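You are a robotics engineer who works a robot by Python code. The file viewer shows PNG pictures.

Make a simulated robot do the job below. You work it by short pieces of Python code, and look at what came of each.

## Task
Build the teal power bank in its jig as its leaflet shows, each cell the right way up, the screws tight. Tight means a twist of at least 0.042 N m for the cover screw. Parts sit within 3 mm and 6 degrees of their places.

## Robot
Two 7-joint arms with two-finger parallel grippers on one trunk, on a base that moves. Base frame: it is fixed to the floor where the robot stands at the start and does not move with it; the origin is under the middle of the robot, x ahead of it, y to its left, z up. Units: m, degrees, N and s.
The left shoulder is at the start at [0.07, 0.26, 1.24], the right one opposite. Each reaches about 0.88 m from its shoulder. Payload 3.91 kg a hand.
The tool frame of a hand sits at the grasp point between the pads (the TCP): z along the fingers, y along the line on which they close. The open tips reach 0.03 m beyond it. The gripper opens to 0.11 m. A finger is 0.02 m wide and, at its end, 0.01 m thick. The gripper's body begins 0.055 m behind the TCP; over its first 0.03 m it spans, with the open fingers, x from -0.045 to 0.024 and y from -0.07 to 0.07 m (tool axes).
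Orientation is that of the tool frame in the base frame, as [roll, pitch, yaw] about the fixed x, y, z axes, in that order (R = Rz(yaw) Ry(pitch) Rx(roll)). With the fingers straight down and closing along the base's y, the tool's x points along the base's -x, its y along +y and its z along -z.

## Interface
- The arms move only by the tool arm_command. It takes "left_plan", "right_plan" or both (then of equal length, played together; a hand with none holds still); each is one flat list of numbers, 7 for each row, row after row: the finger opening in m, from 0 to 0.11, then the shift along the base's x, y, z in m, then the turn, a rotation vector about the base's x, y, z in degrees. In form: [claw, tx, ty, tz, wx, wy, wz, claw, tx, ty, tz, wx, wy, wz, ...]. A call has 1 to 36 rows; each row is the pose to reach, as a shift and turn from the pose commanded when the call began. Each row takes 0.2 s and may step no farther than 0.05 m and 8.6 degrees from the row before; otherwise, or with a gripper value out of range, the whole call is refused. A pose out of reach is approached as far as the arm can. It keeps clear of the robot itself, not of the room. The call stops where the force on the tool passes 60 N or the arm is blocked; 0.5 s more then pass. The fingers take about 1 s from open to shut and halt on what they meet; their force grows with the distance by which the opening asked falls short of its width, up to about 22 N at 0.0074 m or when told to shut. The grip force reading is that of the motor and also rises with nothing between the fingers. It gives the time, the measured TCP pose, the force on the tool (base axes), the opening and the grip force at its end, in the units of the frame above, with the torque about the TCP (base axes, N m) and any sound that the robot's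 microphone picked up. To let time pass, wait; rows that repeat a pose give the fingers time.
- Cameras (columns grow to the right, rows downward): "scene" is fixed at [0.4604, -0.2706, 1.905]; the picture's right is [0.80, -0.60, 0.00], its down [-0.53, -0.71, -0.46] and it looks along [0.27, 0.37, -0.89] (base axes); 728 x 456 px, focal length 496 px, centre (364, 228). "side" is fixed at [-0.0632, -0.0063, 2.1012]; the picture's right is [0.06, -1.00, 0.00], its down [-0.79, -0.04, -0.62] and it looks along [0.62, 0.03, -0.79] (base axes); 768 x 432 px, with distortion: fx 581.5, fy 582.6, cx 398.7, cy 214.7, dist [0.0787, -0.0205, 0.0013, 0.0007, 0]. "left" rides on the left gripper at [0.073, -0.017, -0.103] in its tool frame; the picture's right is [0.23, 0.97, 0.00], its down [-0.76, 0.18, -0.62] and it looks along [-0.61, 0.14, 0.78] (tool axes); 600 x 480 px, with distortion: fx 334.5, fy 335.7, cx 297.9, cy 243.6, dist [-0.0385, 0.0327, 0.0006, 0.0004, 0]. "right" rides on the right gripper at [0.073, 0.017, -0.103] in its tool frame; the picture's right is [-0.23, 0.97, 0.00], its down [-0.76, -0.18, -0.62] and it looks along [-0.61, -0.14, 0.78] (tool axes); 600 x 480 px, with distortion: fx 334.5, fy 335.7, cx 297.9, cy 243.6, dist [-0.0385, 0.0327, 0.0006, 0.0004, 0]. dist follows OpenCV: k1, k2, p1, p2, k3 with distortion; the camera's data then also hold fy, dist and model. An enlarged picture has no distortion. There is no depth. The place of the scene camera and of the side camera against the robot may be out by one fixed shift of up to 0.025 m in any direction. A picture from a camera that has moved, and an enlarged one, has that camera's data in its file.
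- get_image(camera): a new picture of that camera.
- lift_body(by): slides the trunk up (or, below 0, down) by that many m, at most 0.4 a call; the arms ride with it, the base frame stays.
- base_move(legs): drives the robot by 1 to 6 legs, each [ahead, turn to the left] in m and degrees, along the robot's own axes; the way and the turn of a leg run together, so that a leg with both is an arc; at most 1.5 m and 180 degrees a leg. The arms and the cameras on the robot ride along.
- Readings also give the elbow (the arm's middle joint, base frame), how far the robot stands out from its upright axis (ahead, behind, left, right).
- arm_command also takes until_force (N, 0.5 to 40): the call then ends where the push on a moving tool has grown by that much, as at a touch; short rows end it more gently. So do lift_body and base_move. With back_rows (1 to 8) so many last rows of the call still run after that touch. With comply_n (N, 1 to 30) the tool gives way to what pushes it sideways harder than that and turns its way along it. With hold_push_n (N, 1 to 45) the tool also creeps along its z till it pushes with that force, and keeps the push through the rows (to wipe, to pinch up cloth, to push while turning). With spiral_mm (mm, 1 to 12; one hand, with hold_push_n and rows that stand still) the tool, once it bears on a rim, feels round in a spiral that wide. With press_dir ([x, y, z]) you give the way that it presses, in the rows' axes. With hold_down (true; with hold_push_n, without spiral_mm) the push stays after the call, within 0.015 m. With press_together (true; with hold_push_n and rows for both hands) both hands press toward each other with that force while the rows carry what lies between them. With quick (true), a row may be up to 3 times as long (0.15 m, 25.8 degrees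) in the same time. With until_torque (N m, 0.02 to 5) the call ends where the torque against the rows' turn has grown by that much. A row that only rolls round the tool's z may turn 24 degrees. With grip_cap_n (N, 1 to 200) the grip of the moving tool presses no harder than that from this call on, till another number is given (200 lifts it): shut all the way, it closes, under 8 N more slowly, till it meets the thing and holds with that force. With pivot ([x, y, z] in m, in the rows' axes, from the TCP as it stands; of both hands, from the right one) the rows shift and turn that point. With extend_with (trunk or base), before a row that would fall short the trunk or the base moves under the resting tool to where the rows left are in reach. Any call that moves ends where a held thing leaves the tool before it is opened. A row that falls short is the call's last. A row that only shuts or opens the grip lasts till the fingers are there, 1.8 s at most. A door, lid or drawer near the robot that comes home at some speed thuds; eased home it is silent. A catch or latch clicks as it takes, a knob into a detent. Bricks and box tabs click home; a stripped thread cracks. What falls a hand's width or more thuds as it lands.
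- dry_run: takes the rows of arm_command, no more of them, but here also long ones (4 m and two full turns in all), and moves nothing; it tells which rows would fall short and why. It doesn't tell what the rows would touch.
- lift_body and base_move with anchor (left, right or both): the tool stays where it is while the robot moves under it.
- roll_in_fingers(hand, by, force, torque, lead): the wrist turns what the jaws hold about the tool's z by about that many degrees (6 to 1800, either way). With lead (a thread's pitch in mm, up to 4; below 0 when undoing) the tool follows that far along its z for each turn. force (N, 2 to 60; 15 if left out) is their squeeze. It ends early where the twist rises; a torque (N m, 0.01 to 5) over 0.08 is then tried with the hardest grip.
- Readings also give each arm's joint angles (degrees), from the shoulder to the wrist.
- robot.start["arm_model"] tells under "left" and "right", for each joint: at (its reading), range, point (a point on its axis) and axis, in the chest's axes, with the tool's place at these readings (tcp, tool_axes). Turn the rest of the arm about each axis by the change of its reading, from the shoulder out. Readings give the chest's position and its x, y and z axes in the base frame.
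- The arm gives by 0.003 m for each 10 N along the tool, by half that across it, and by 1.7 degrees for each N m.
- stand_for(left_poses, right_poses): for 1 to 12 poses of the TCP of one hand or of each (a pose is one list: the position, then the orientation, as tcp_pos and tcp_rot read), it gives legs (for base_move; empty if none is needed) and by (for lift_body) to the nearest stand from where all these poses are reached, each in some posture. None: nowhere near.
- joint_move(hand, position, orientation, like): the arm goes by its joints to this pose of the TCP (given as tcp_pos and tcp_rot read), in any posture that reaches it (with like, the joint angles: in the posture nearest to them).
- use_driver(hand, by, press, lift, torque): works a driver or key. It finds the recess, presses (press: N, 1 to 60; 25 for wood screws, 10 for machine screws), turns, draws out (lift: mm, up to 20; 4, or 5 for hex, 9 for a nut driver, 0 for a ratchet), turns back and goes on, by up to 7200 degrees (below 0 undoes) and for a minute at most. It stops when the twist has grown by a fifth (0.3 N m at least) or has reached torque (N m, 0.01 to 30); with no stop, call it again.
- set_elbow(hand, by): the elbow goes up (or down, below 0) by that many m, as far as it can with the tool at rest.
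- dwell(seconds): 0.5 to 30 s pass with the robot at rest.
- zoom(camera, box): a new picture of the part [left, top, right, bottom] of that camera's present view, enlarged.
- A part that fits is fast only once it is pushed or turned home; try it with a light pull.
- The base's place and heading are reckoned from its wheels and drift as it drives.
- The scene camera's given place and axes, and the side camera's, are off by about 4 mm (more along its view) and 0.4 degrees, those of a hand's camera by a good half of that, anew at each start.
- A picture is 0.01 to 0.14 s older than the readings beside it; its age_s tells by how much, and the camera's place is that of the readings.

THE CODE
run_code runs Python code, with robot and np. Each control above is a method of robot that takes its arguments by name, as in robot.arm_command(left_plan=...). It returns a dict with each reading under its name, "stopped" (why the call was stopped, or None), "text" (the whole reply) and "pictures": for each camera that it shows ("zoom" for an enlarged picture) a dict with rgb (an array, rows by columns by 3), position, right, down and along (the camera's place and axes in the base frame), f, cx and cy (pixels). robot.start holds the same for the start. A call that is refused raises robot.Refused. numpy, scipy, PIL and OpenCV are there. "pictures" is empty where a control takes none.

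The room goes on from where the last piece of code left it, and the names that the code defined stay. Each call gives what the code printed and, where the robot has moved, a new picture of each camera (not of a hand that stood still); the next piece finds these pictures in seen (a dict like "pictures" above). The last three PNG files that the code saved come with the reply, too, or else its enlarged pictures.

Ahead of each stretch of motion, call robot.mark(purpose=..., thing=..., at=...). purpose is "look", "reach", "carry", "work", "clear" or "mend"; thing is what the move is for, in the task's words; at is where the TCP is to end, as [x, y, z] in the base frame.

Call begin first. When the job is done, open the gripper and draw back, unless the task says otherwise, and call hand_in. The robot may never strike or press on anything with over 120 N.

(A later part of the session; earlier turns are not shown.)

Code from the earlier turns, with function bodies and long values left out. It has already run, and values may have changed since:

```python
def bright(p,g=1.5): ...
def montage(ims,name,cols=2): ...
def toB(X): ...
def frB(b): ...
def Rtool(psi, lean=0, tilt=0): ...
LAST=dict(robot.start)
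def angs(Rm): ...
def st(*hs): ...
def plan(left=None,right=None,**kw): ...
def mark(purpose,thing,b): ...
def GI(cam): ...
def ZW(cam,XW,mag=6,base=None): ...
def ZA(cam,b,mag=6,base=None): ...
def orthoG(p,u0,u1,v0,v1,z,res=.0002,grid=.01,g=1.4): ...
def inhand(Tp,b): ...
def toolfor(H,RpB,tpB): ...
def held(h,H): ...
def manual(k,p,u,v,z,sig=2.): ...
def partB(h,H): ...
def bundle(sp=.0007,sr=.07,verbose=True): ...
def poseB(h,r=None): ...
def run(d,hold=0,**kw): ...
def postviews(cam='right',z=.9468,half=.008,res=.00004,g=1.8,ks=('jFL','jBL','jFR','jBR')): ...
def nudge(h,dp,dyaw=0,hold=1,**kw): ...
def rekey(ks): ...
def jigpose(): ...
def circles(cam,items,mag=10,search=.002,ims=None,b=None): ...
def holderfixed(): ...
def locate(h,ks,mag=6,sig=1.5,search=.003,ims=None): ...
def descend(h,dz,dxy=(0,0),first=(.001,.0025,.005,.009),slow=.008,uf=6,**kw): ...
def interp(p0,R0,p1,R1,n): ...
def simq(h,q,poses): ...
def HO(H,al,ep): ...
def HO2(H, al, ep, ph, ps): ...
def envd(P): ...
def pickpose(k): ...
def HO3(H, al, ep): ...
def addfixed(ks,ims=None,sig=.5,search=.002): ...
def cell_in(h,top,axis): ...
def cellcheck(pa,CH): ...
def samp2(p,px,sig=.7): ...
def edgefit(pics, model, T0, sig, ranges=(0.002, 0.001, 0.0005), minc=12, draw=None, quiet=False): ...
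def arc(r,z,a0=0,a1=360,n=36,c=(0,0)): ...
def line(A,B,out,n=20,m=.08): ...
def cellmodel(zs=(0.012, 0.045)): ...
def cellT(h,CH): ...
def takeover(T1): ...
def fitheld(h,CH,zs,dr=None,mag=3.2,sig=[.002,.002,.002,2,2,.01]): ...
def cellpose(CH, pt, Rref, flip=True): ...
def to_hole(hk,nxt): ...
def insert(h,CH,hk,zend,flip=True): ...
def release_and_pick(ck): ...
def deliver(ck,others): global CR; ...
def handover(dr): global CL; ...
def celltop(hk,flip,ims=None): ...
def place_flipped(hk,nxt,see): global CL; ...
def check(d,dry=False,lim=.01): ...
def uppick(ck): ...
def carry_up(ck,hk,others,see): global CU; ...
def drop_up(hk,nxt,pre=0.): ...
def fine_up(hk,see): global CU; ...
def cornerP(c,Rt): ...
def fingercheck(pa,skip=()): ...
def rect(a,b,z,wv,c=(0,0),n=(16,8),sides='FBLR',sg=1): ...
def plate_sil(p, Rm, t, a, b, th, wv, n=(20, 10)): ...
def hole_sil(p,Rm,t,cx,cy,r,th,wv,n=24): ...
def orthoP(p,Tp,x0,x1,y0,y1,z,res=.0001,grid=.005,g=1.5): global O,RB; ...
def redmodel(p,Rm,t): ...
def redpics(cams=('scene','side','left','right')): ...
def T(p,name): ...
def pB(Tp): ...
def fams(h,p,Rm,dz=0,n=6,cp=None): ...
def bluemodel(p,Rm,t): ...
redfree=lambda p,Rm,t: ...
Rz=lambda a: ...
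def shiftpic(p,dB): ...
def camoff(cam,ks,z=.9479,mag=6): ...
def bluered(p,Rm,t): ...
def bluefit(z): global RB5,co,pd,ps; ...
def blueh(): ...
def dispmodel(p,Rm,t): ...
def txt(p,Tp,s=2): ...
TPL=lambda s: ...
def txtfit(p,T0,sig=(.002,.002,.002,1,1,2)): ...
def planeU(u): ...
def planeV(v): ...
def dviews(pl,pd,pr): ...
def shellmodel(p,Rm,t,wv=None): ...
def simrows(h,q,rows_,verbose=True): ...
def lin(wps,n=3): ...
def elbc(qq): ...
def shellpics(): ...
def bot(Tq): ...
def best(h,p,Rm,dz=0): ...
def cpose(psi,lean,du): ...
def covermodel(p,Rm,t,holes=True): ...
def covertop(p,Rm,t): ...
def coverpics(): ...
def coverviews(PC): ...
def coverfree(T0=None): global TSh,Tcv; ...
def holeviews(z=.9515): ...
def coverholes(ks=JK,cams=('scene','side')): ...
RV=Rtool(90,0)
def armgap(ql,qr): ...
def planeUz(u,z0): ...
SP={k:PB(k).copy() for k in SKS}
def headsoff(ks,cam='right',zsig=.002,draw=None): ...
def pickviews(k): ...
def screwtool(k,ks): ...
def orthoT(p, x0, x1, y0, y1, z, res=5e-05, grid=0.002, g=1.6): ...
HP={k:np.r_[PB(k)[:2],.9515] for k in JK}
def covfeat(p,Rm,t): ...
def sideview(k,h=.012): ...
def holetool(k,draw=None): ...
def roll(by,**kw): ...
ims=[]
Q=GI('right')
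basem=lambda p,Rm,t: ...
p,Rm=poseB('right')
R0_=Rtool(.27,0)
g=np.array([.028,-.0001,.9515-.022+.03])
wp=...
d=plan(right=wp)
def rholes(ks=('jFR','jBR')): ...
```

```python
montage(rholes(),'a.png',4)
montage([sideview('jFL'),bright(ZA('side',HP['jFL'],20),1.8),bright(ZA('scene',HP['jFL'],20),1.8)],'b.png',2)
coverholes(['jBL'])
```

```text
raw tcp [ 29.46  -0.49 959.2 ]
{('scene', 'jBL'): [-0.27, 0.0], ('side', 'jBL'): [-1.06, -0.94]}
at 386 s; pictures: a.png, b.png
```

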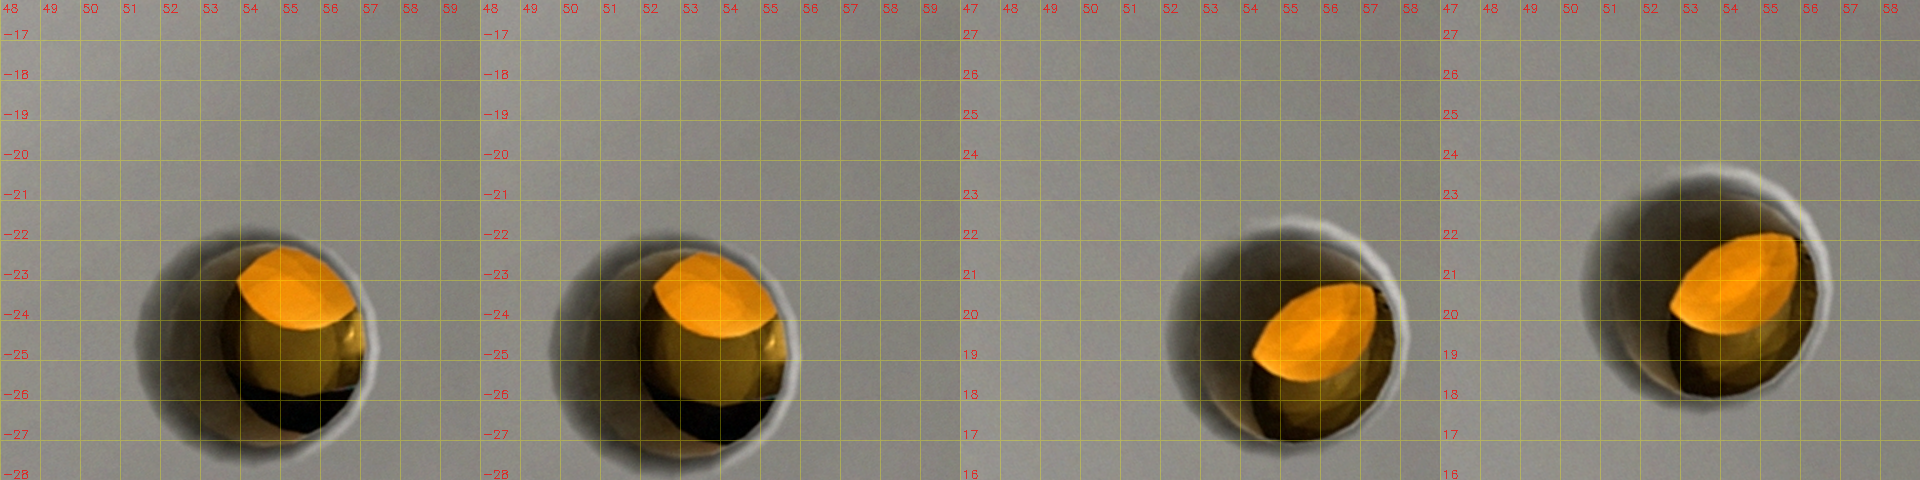

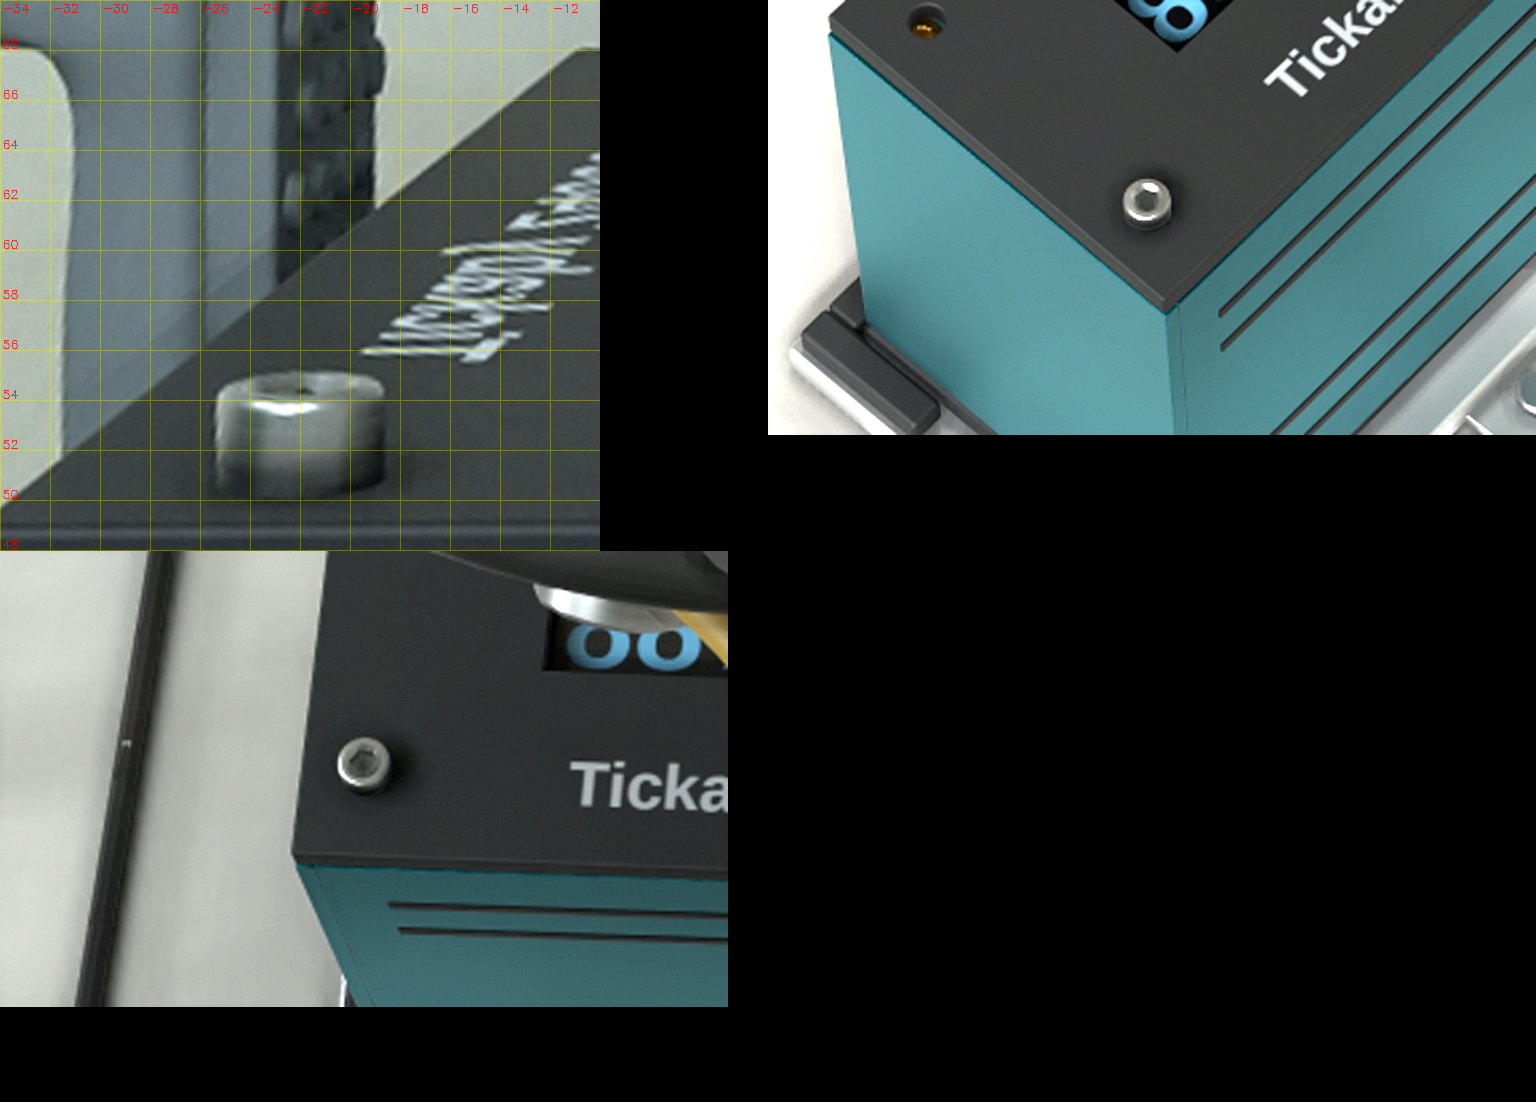

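```python
p,Rm=poseB('right');Rn=Rz(-.4)@Rm;q_=p+[0,-.0003,0]
r=run({'right':[(q_,Rn,.072),(q_,Rn,.068),(q_,Rn,.061)]},hold=2);st('right')
x=holetool('jFR')
montage(rholes(),'a.png',4);coverholes(['jBL'])
hv=holeviews();montage([hv[1],hv[5],hv[4],hv[0]],'b.png',4)
```

```text
right tcp [ 29.4  -0.  959.3] tip [ 29.4  -0.2 929.3] psi/lean/tilt [-0.02  0.1  -0.3 ] w 0.0659 g 13.1 F [-0.4, -0.3, 0.4] M [-0.02, 0.02, 0.02] 
   q [134.3, 7.5, -114.0, 107.1, -59.8, 37.3, 76.6] clr 0.059 bank:body
   t 387.5 stopped None chest [-0.207 -0.391  1.03 ]
cover [  3.26   0.5  952.19] rpy [-0.04  0.01 -0.01] hole in tool [26.68 22.09  7.2 ]
raw tcp [ 29.59   0.64 959.3 ]
{('scene', 'jBL'): [-1.24, -0.04], ('side', 'jBL'): [1.09, 0.68]}
at 388 s; pictures: scene, right, side, a.png, b.png
```

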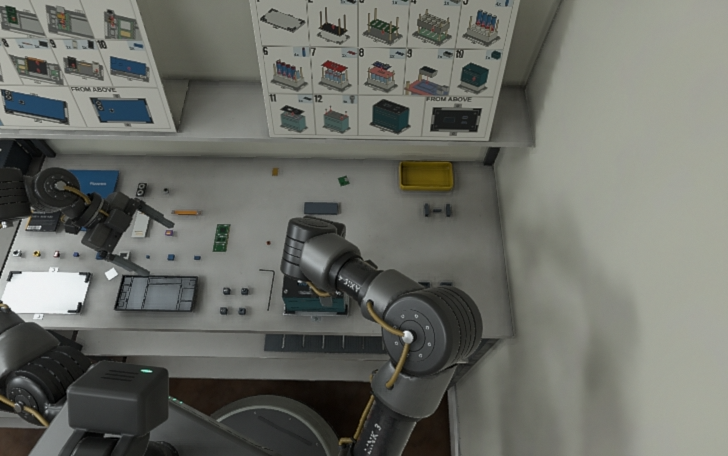

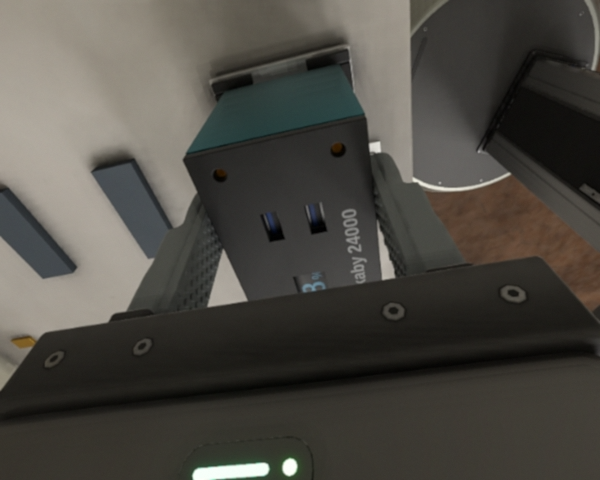

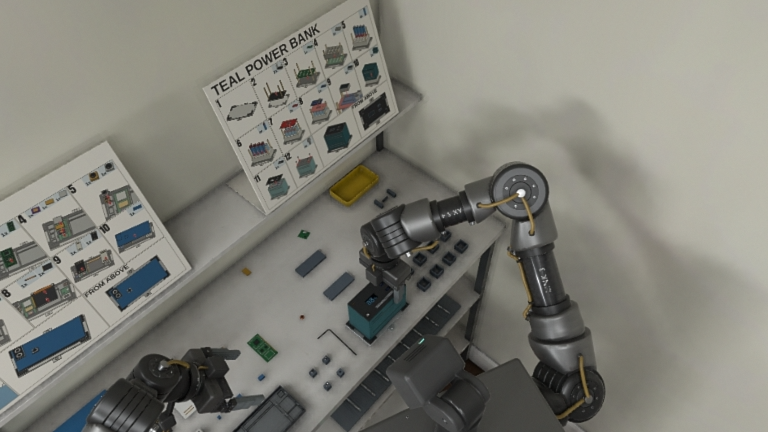

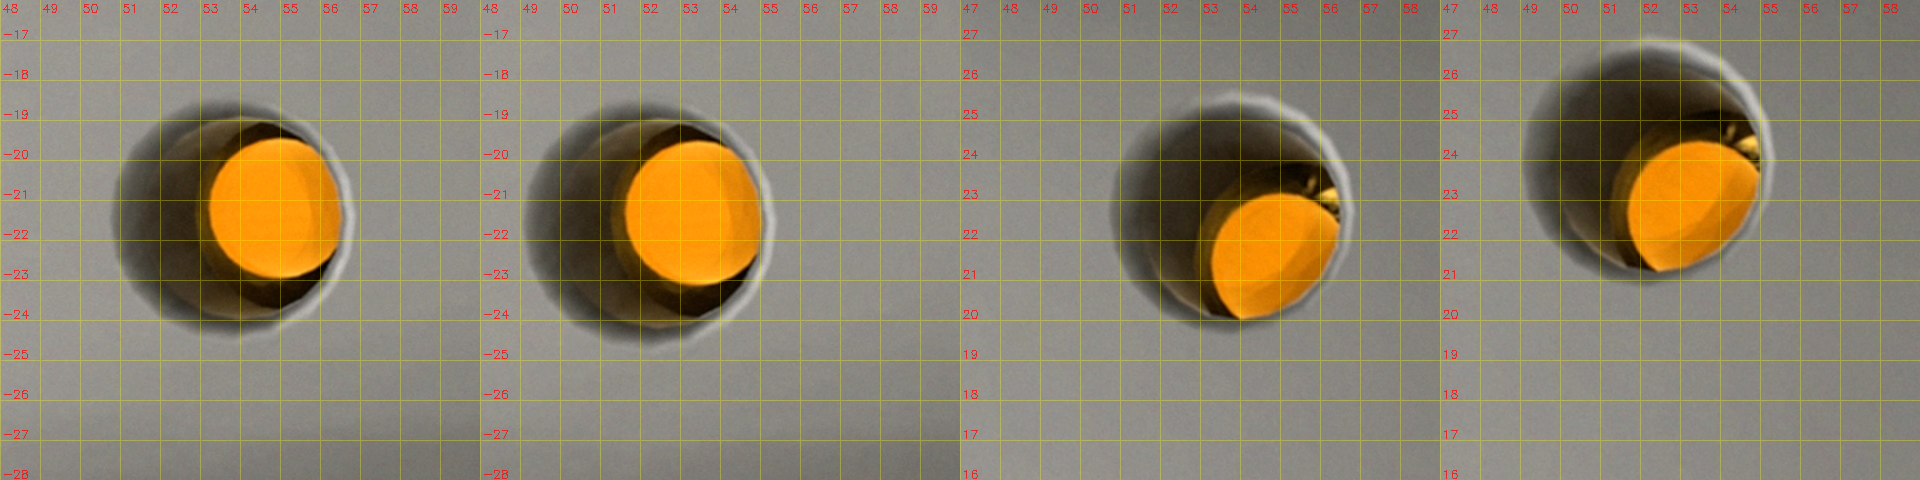

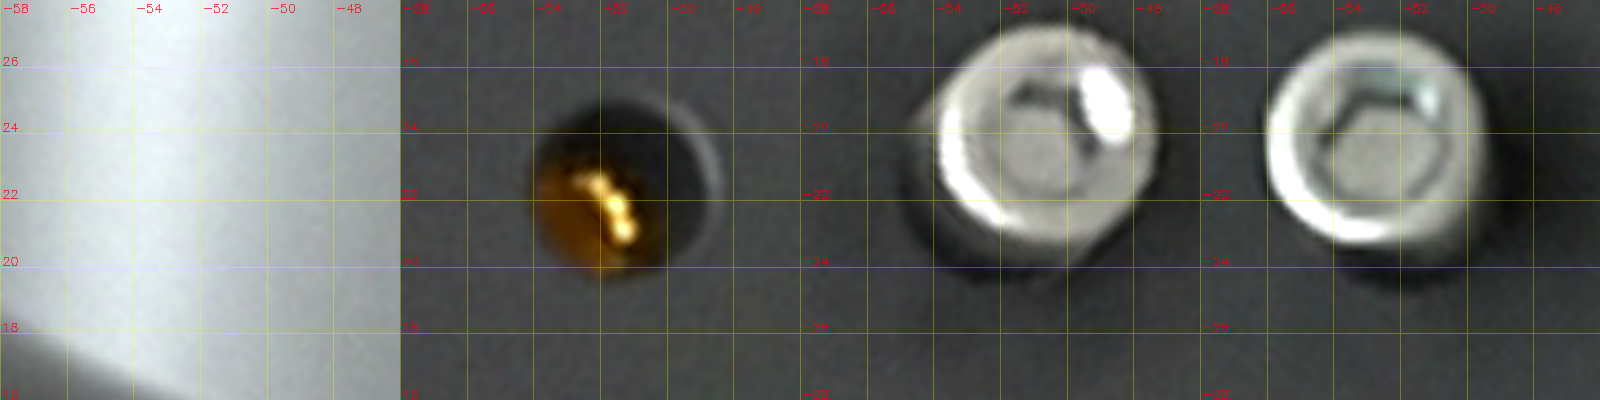

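```python
p,Rm=poseB('right')
r=run({'right':[(p,Rm,.077)]},hold=1)
a1=rholes()
HP={'jFL':np.array([-.052,-.02155,.9515]),'jBL':np.array([-.052,.02240,.9515]),'jFR':np.array([.054,-.0216,.9515]),'jBR':np.array([.054,.0224,.9515])}
TcvK=(RB@Rz(0),frB(np.array([.0014,.0004,.9515])))
k2='sBR';s=SP[k2];hv0=s+[0,0,.027+.006]
p,Rm=poseB('right')
wp=[(p+[0,0,.04],Rm,.084,.02),(np.array([-.07,.005,1.01]),Rtool(50,0),.04),(hv0+[.008,0,.075],Rtool(84,0),.018),(hv0+[0,0,.012],RV,.016,.03),(hv0,RV,.016,.008)]
d=plan(right=wp);check(d,dry=False,lim=.015);fingercheck(d['right'][3:])
mark('reach','cover screw',s+[0,0,.027])
r=run(d,hold=1);st('right')
rem=['sBR','sFL','sBL'];x=screwtool(k2,rem)
montage(a1,'a.png',4)
pr=ZA('right',s,6);montage([orthoT(pr,-.012,.014,-.016,.016,x[2])],'b.png',1)
```

```text
raw tcp [ 29.41   0.87 959.2 ]
sim right 20 rows, worst (0.042, 'bank:body', 19) end q [ 136.  -19. -116.   97.  -41.   38.   10.] unreached []
arms (0.132, 'body', 'j6', 19)
finger clearance (0.018, 'bank', 0)
right tcp [-160.3    9.8  900.2] tip [-160.4    9.7  870.2] psi/lean/tilt [89.68  0.2   0.1 ] w 0.0167 g 0.1 F [-1.0, -0.1, 0.8] M [0.0, -0.02, -0.01] 
   q [127.6, -17.1, -105.5, 94.8, -58.7, 33.4, 3.1] clr 0.042 bank:body
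   t 393.2 stopped None chest [-0.207 -0.39   1.03 ]
off [-0.9  -0.62 -0.43] screw in tool [-0.37  0.05 33.19]
at 393 s; pictures: scene, right, side, a.png, b.png
```

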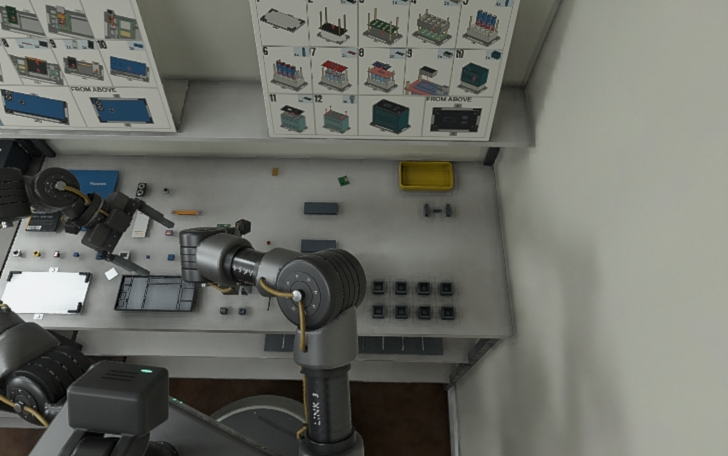

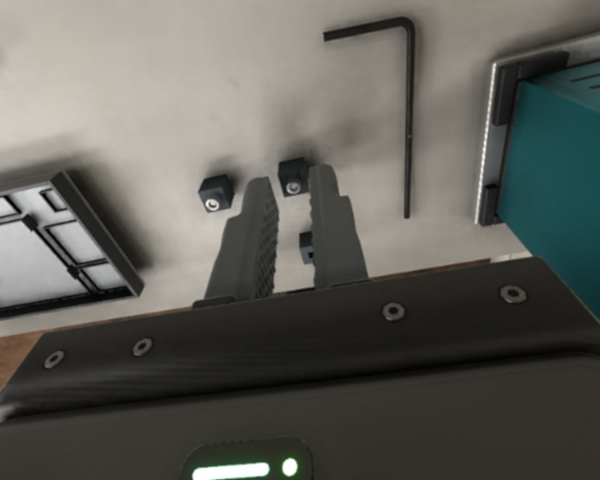

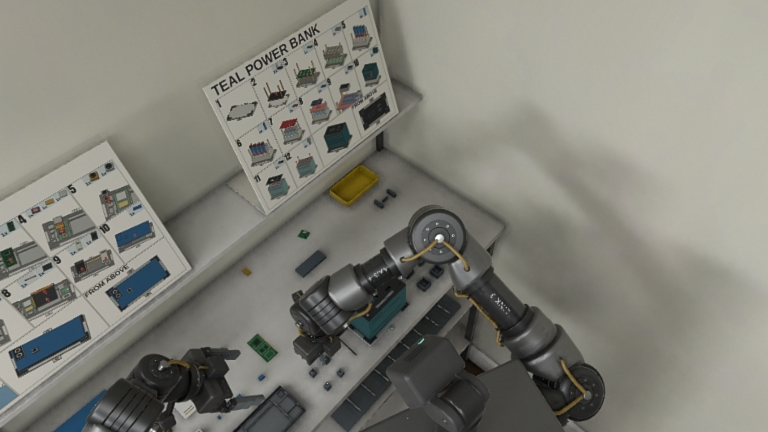

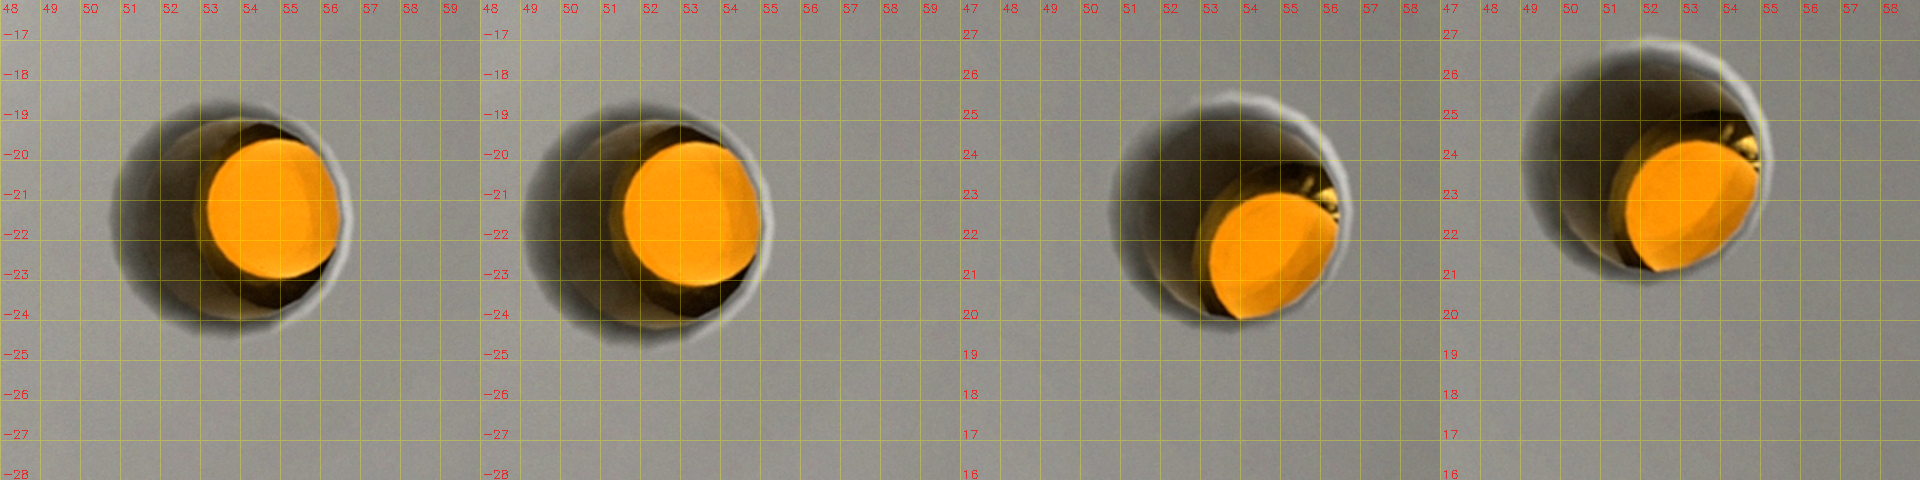

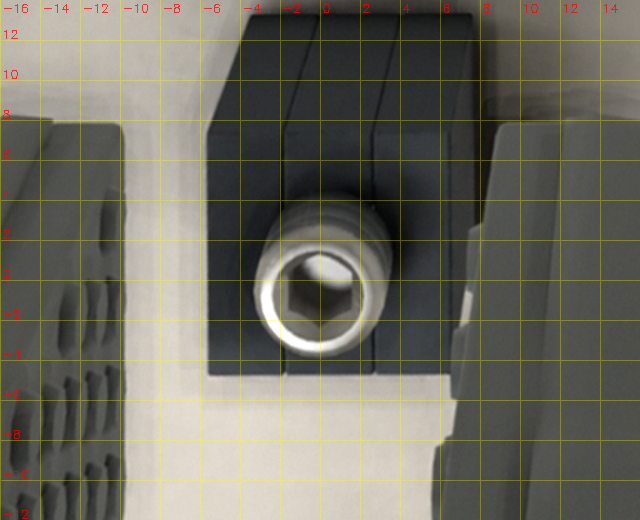

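```python
def grab_screw(k,x,rem):
    p,Rm=poseB('right');g=p+Rm@(np.array([x[0]+.0003,x[1],x[2]-.0268])*[.7,.7,1])
    r=run({'right':[(g+[0,0,.003],Rm,.014),(g+[0,0,.0008],Rm,.013),(g,Rm,.013)]},hold=1)
    x2=screwtool(k,rem)
    assert abs(x2[0]+.0003)<.001 and .0258<x2[2]<.0277,'check'
    p,Rm=poseB('right');r=run({'right':[(p,Rm,0.)]},hold=1);st('right');assert .004<LAST['right_width']<.009
    return x2
def carry_screw(k,x2,psi):
    Rt=Rtool(psi,0);p,Rm=poseB('right');tg=HP[k]+[0,0,x2[2]+.0117+.004]-Rt@[x2[0],0,0]
    mark('carry','cover screw',tg-[0,0,.008]);f=lambda a:Rtool(90+(psi-90)*a,0)
    d=plan(right=[(p+[0,0,.012],Rm,0.,.006),(p+[.004,0,.085],f(.15),0.,.035),(np.array([-.10,(p[1]+tg[1])/2,1.015]),f(.4),0.,.04),(tg+[-.008,0,.018],Rt,0.,.04),(tg+[0,0,.008],Rt,0.,.015),(tg,Rt,0.,.006)])
    check(d,dry=False,lim=.015);r=run(d,hold=1);st('right')
x2=grab_screw(k2,x,rem)
carry_screw('jBR',x2,180)
def aimviews(k,x):
    pr=ZA('right',HP[k]+[0,0,.004],6)
    return [sideview(k),orthoT(pr,-.008,.008,-.008,.008,x[2],.00003,.001,2),orthoT(pr,-.008,.008,-.008,.008,.0385,.00003,.001,2)]
dr=[];x=holetool('jBR',dr);montage(aimviews('jBR',x),'a.png',3);montage(dr,'b.png',3)
```

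```text
off [-1.31 -0.85 -0.3 ] screw in tool [-0.09 -0.19 27.56]
right tcp [-160.5    9.4  894.4] tip [-160.6    9.3  864.4] psi/lean/tilt [89.68  0.2   0.1 ] w 0.0053 g 21.9 F [0.0, -0.3, 0.2] M [0.01, -0.01, 0.01] 
   q [127.0, -17.3, -105.8, 95.1, -58.6, 32.6, 3.3] clr 0.040 bank:body
   t 395.3 stopped None chest [-0.207 -0.39   1.03 ]
sim right 19 rows, worst (0.041, 'bank:body', 0) end q [ 145.    3. -132.  101.  -42.   48. -105.] unreached []
arms (0.13, 'body', 'j6', 0)
right tcp [ 54.6  21.9 994.2] tip [ 54.4  21.8 964.2] psi/lean/tilt [-179.92   -0.3     0.1 ] w 0.0053 g 22.0 F [0.3, -0.6, 0.3] M [0.01, -0.01, -0.01] 
   q [143.3, 4.4, -128.3, 100.8, -47.0, 46.6, -107.4] clr 0.095 bank:body
   t 399.5 stopped None chest [-0.206 -0.392  1.031]
cover [  0.67  -0.95 952.17] rpy [ 0.13  0.07 -0.04] hole in tool [ 0.72 -0.75 42.05]
at 399 s; pictures: scene, right, side, a.png, b.png
```

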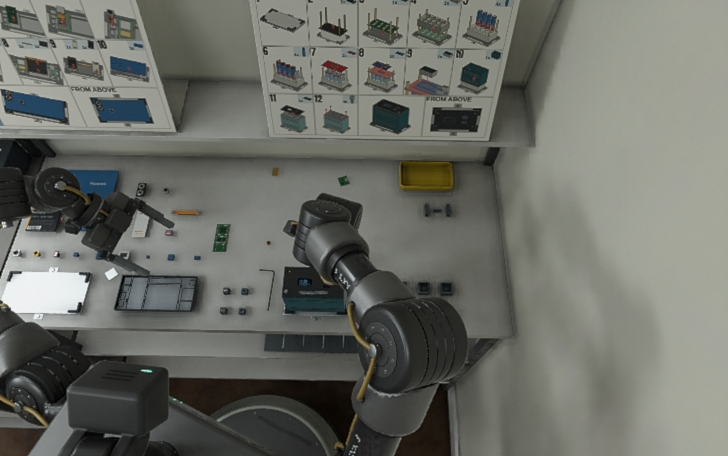

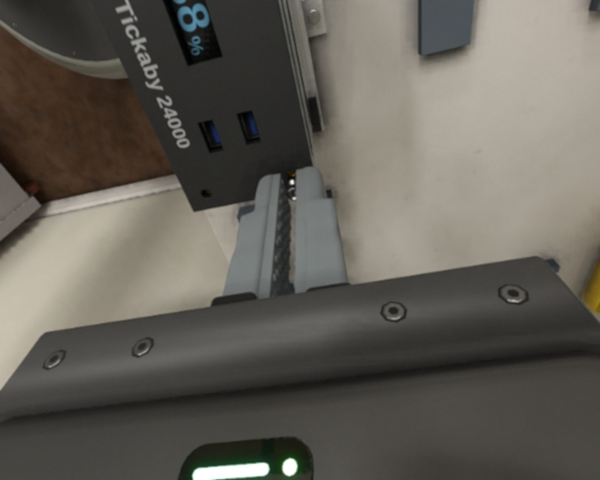

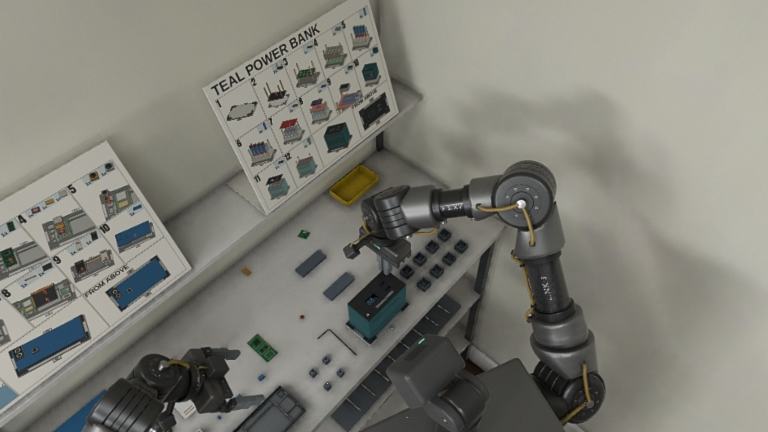

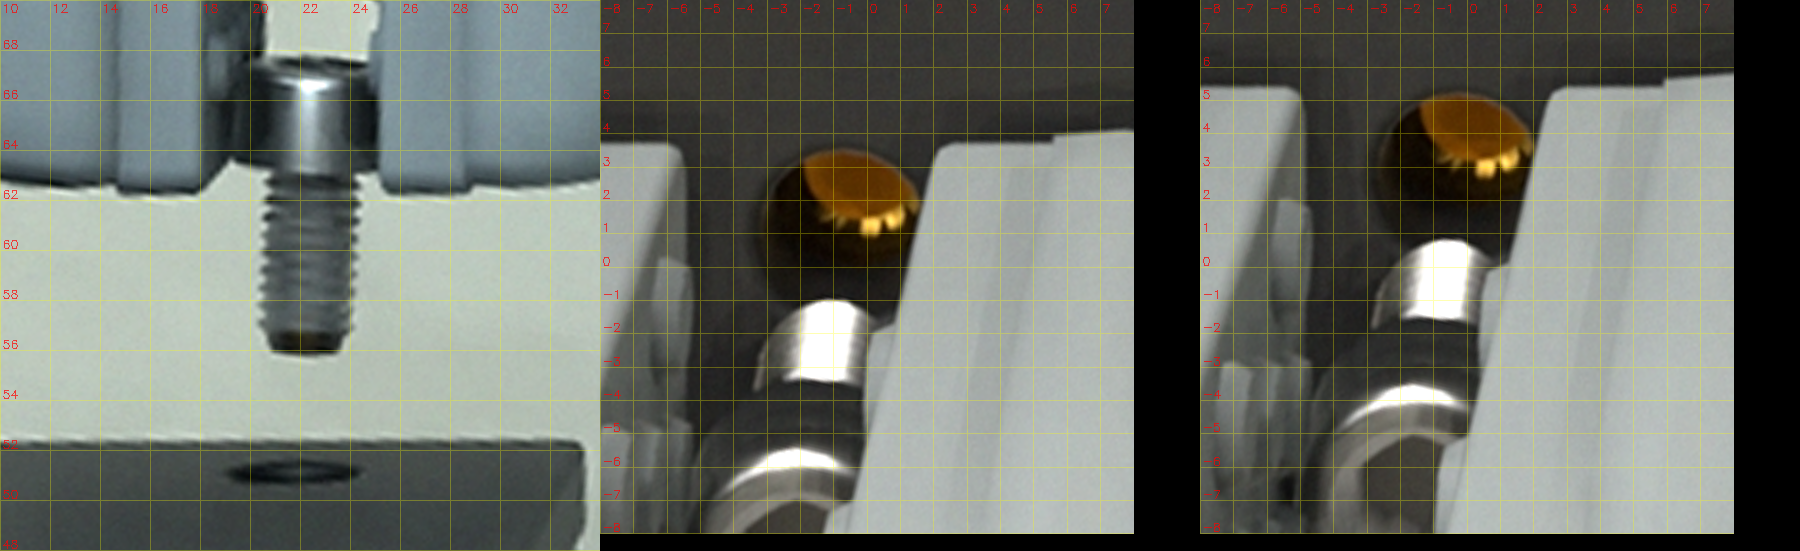

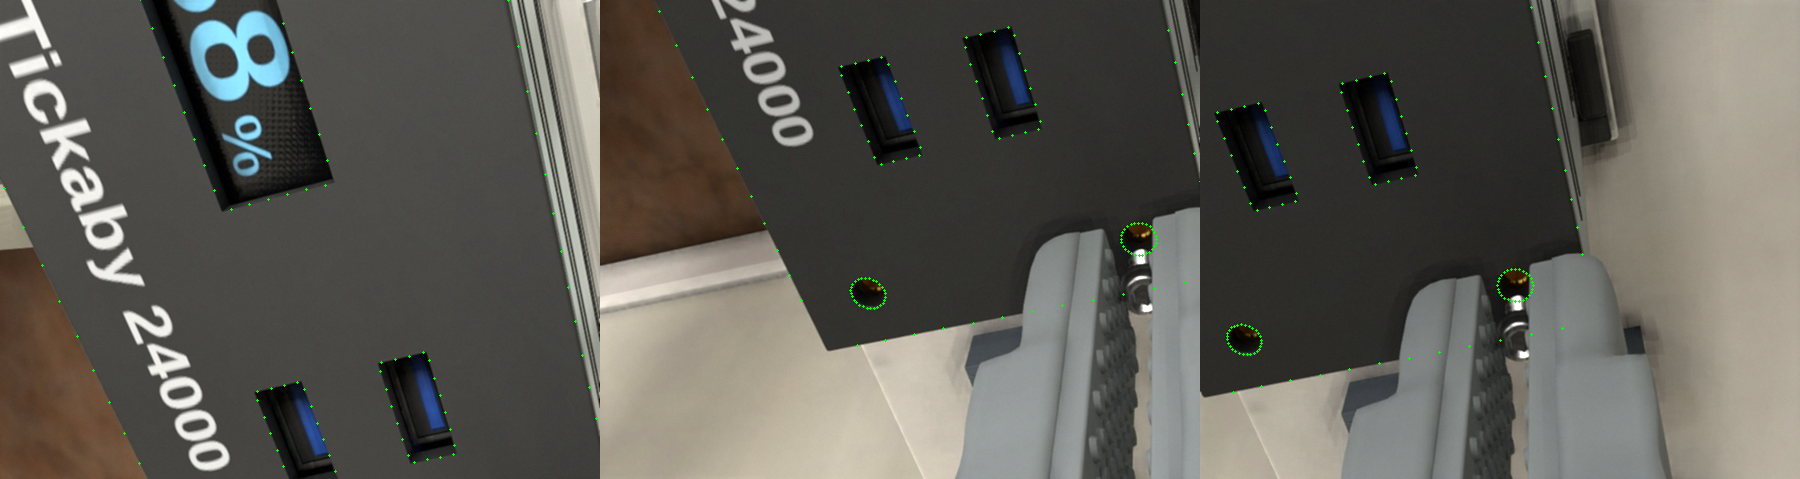

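```python
r=descend('right',.0112,(-.65,-.45),first=(.001,.003,.0048,.0063,.0078,.009,.010),uf=3);st('right')
x=holetool('jBR')
pr=ZA('right',HP['jBR']+[0,0,.004],6)
montage([sideview('jBR'),orthoT(pr,-.008,.008,-.008,.008,.027,.00003,.001,2),bright(ZA('side',HP['jBR'],24),1.8)],'a.png',3)
```

```text
STOPPED: stopped in row 8 (right hand): the force on the tool changed by as much as was asked; the commanded pose now l
right tcp [ 54.5  21.5 984.9] tip [ 54.3  21.4 954.9] psi/lean/tilt [-179.92   -0.3     0.1 ] w 0.0053 g 21.7 F [-0.1, -0.7, -0.4] M [0.0, -0.02, 0.01] 
   q [142.4, 4.5, -128.0, 101.8, -46.8, 45.1, -106.7] clr 0.086 bank:body
   t 401.7 stopped stopped in row 8 (right hand): the force on the tool changed by as much as was asked; the commanded pose now lies on the row's line, as far along as the tool got chest [-0.206 -0.392  1.031]
cover [  2.06  -0.49 951.93] rpy [ 0.17  0.04 -0.14] hole in tool [-0.48 -0.04 32.93]
at 402 s; pictures: scene, right, side
```

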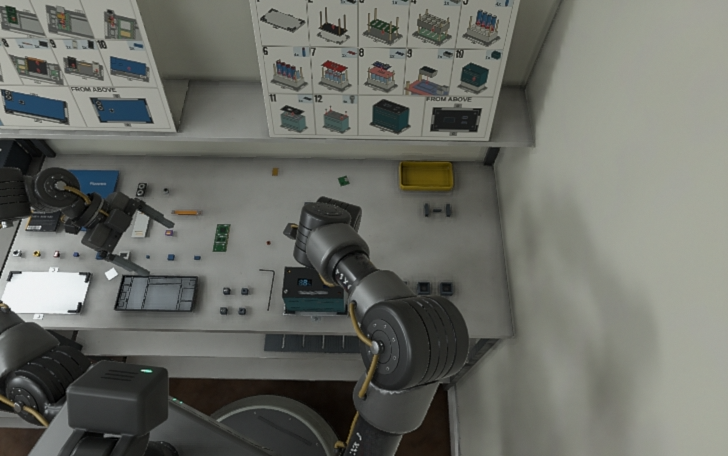

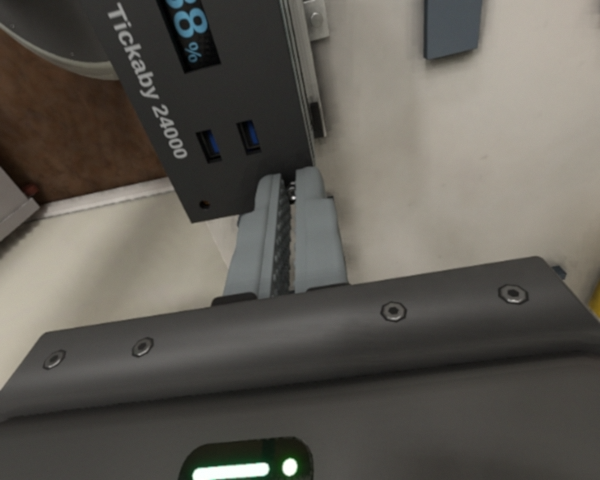

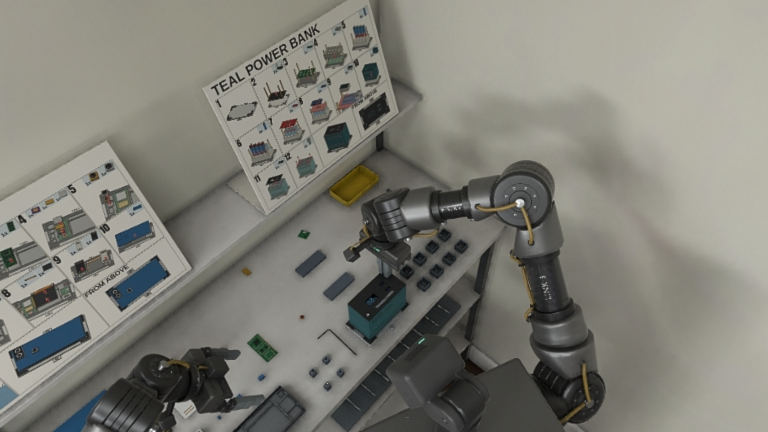

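```python
montage([sideview('jBR'),orthoT(pr,-.008,.008,-.008,.008,.027,.00003,.001,2),bright(ZA('side',HP['jBR'],24),1.8)],'a.png',2)
```

```text
at 402 s; pictures: a.png
```

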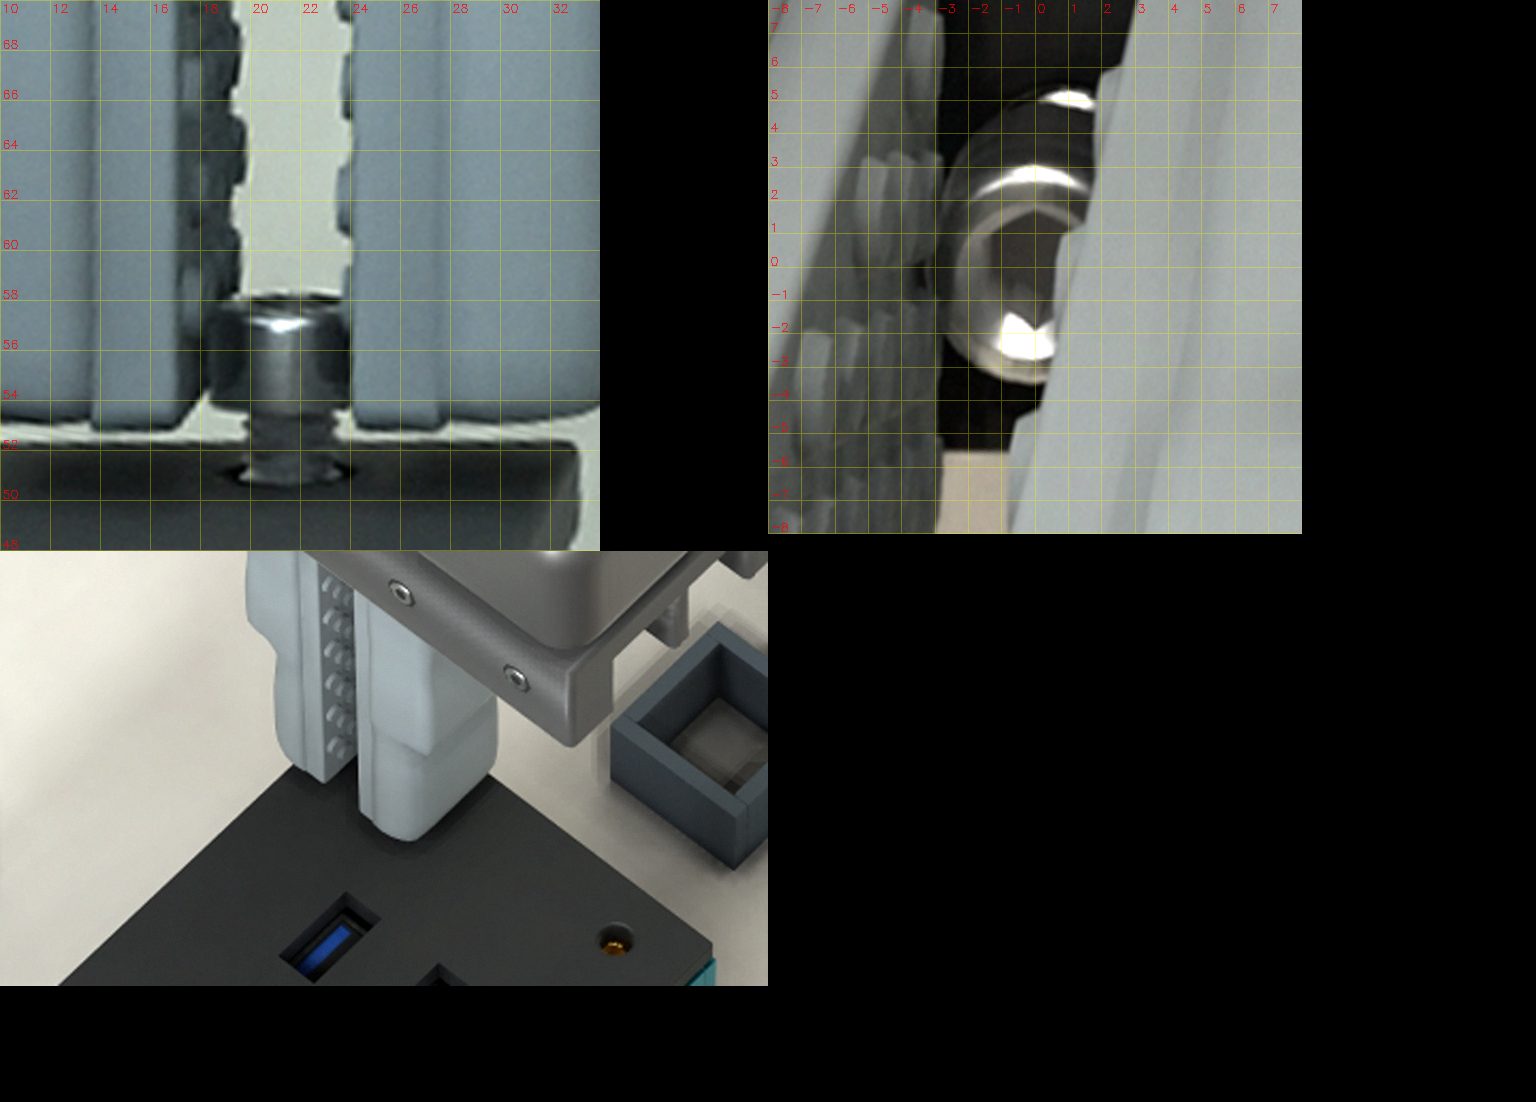

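```python
mark('work','cover screw',poseB('right')[0]-[0,0,.003])
r=roll(1080,force=15,torque=.06,lead=.7)
x=holetool('jBR')
def sv(k):
    pr=ZA('right',HP[k]+[0,0,.004],6)
    montage([sideview(k),orthoT(pr,-.008,.008,-.008,.008,.027,.00003,.001,2),bright(ZA('side',HP[k],24),1.8)],'a.png',2)
sv('jBR')
```

```text
['time: 457.4', 'fingers rolled: 1080.0', 'strokes: 7']
right tcp [ 52.4  23.  981.9] tip [ 52.2  23.3 951.9] psi/lean/tilt [-0.42  0.4   0.4 ] w 0.0125 g 0.1 F [-0.4, 0.3, 0.2] M [0.0, -0.03, -0.03] 
   q [124.1, 10.7, -98.0, 97.4, -83.6, 32.8, 63.2] clr 0.082 bank:body
   t 457.4 stopped None chest [-0.207 -0.392  1.032]
cover [  2.79   1.44 951.8 ] rpy [-0.01 -0.03  0.14] hole in tool [ 3.47 -0.34 30.06]
at 457 s; pictures: scene, right, side, a.png
```

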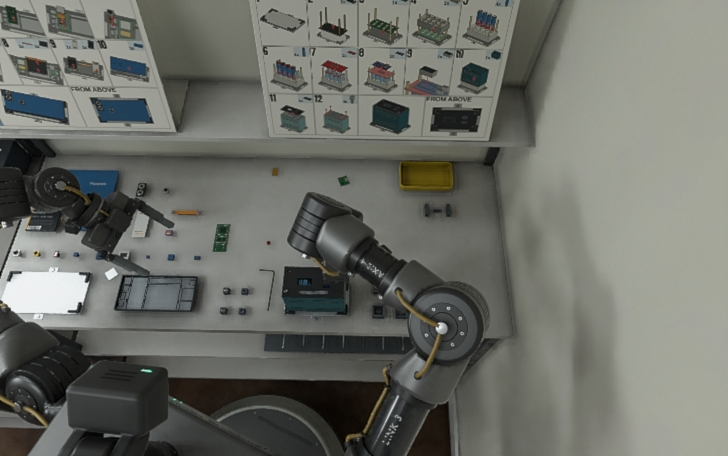

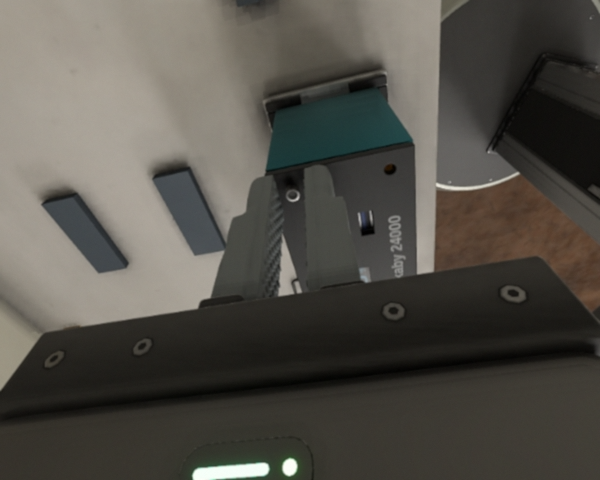

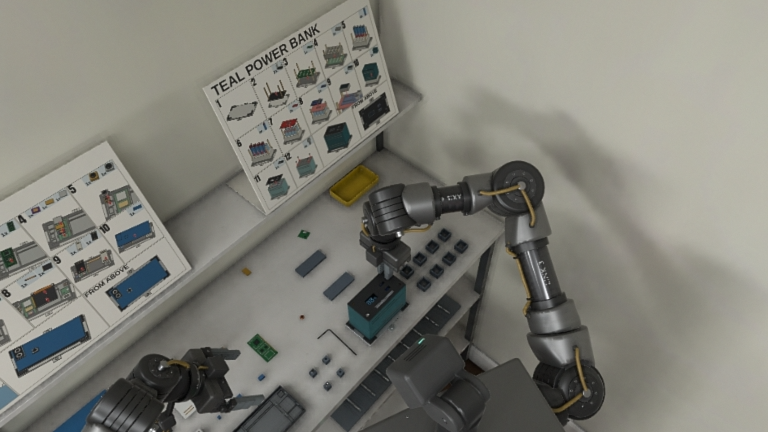

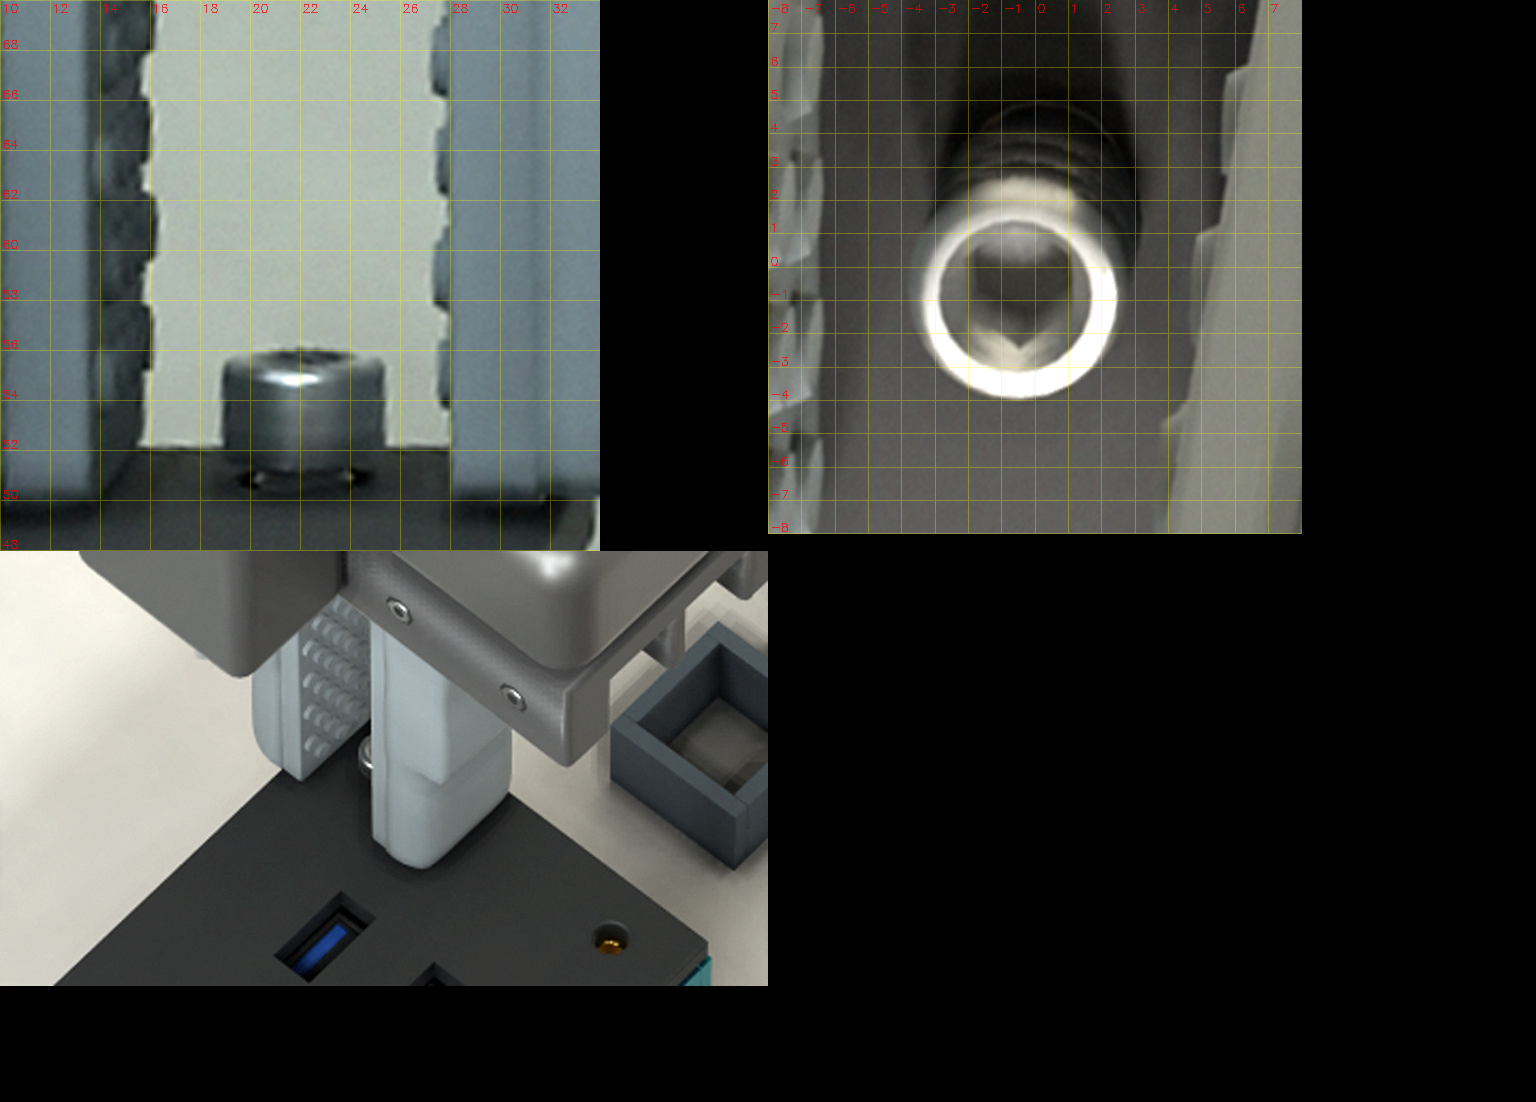

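```python
sv('jBR')
```

```text
at 457 s; pictures: a.png
```

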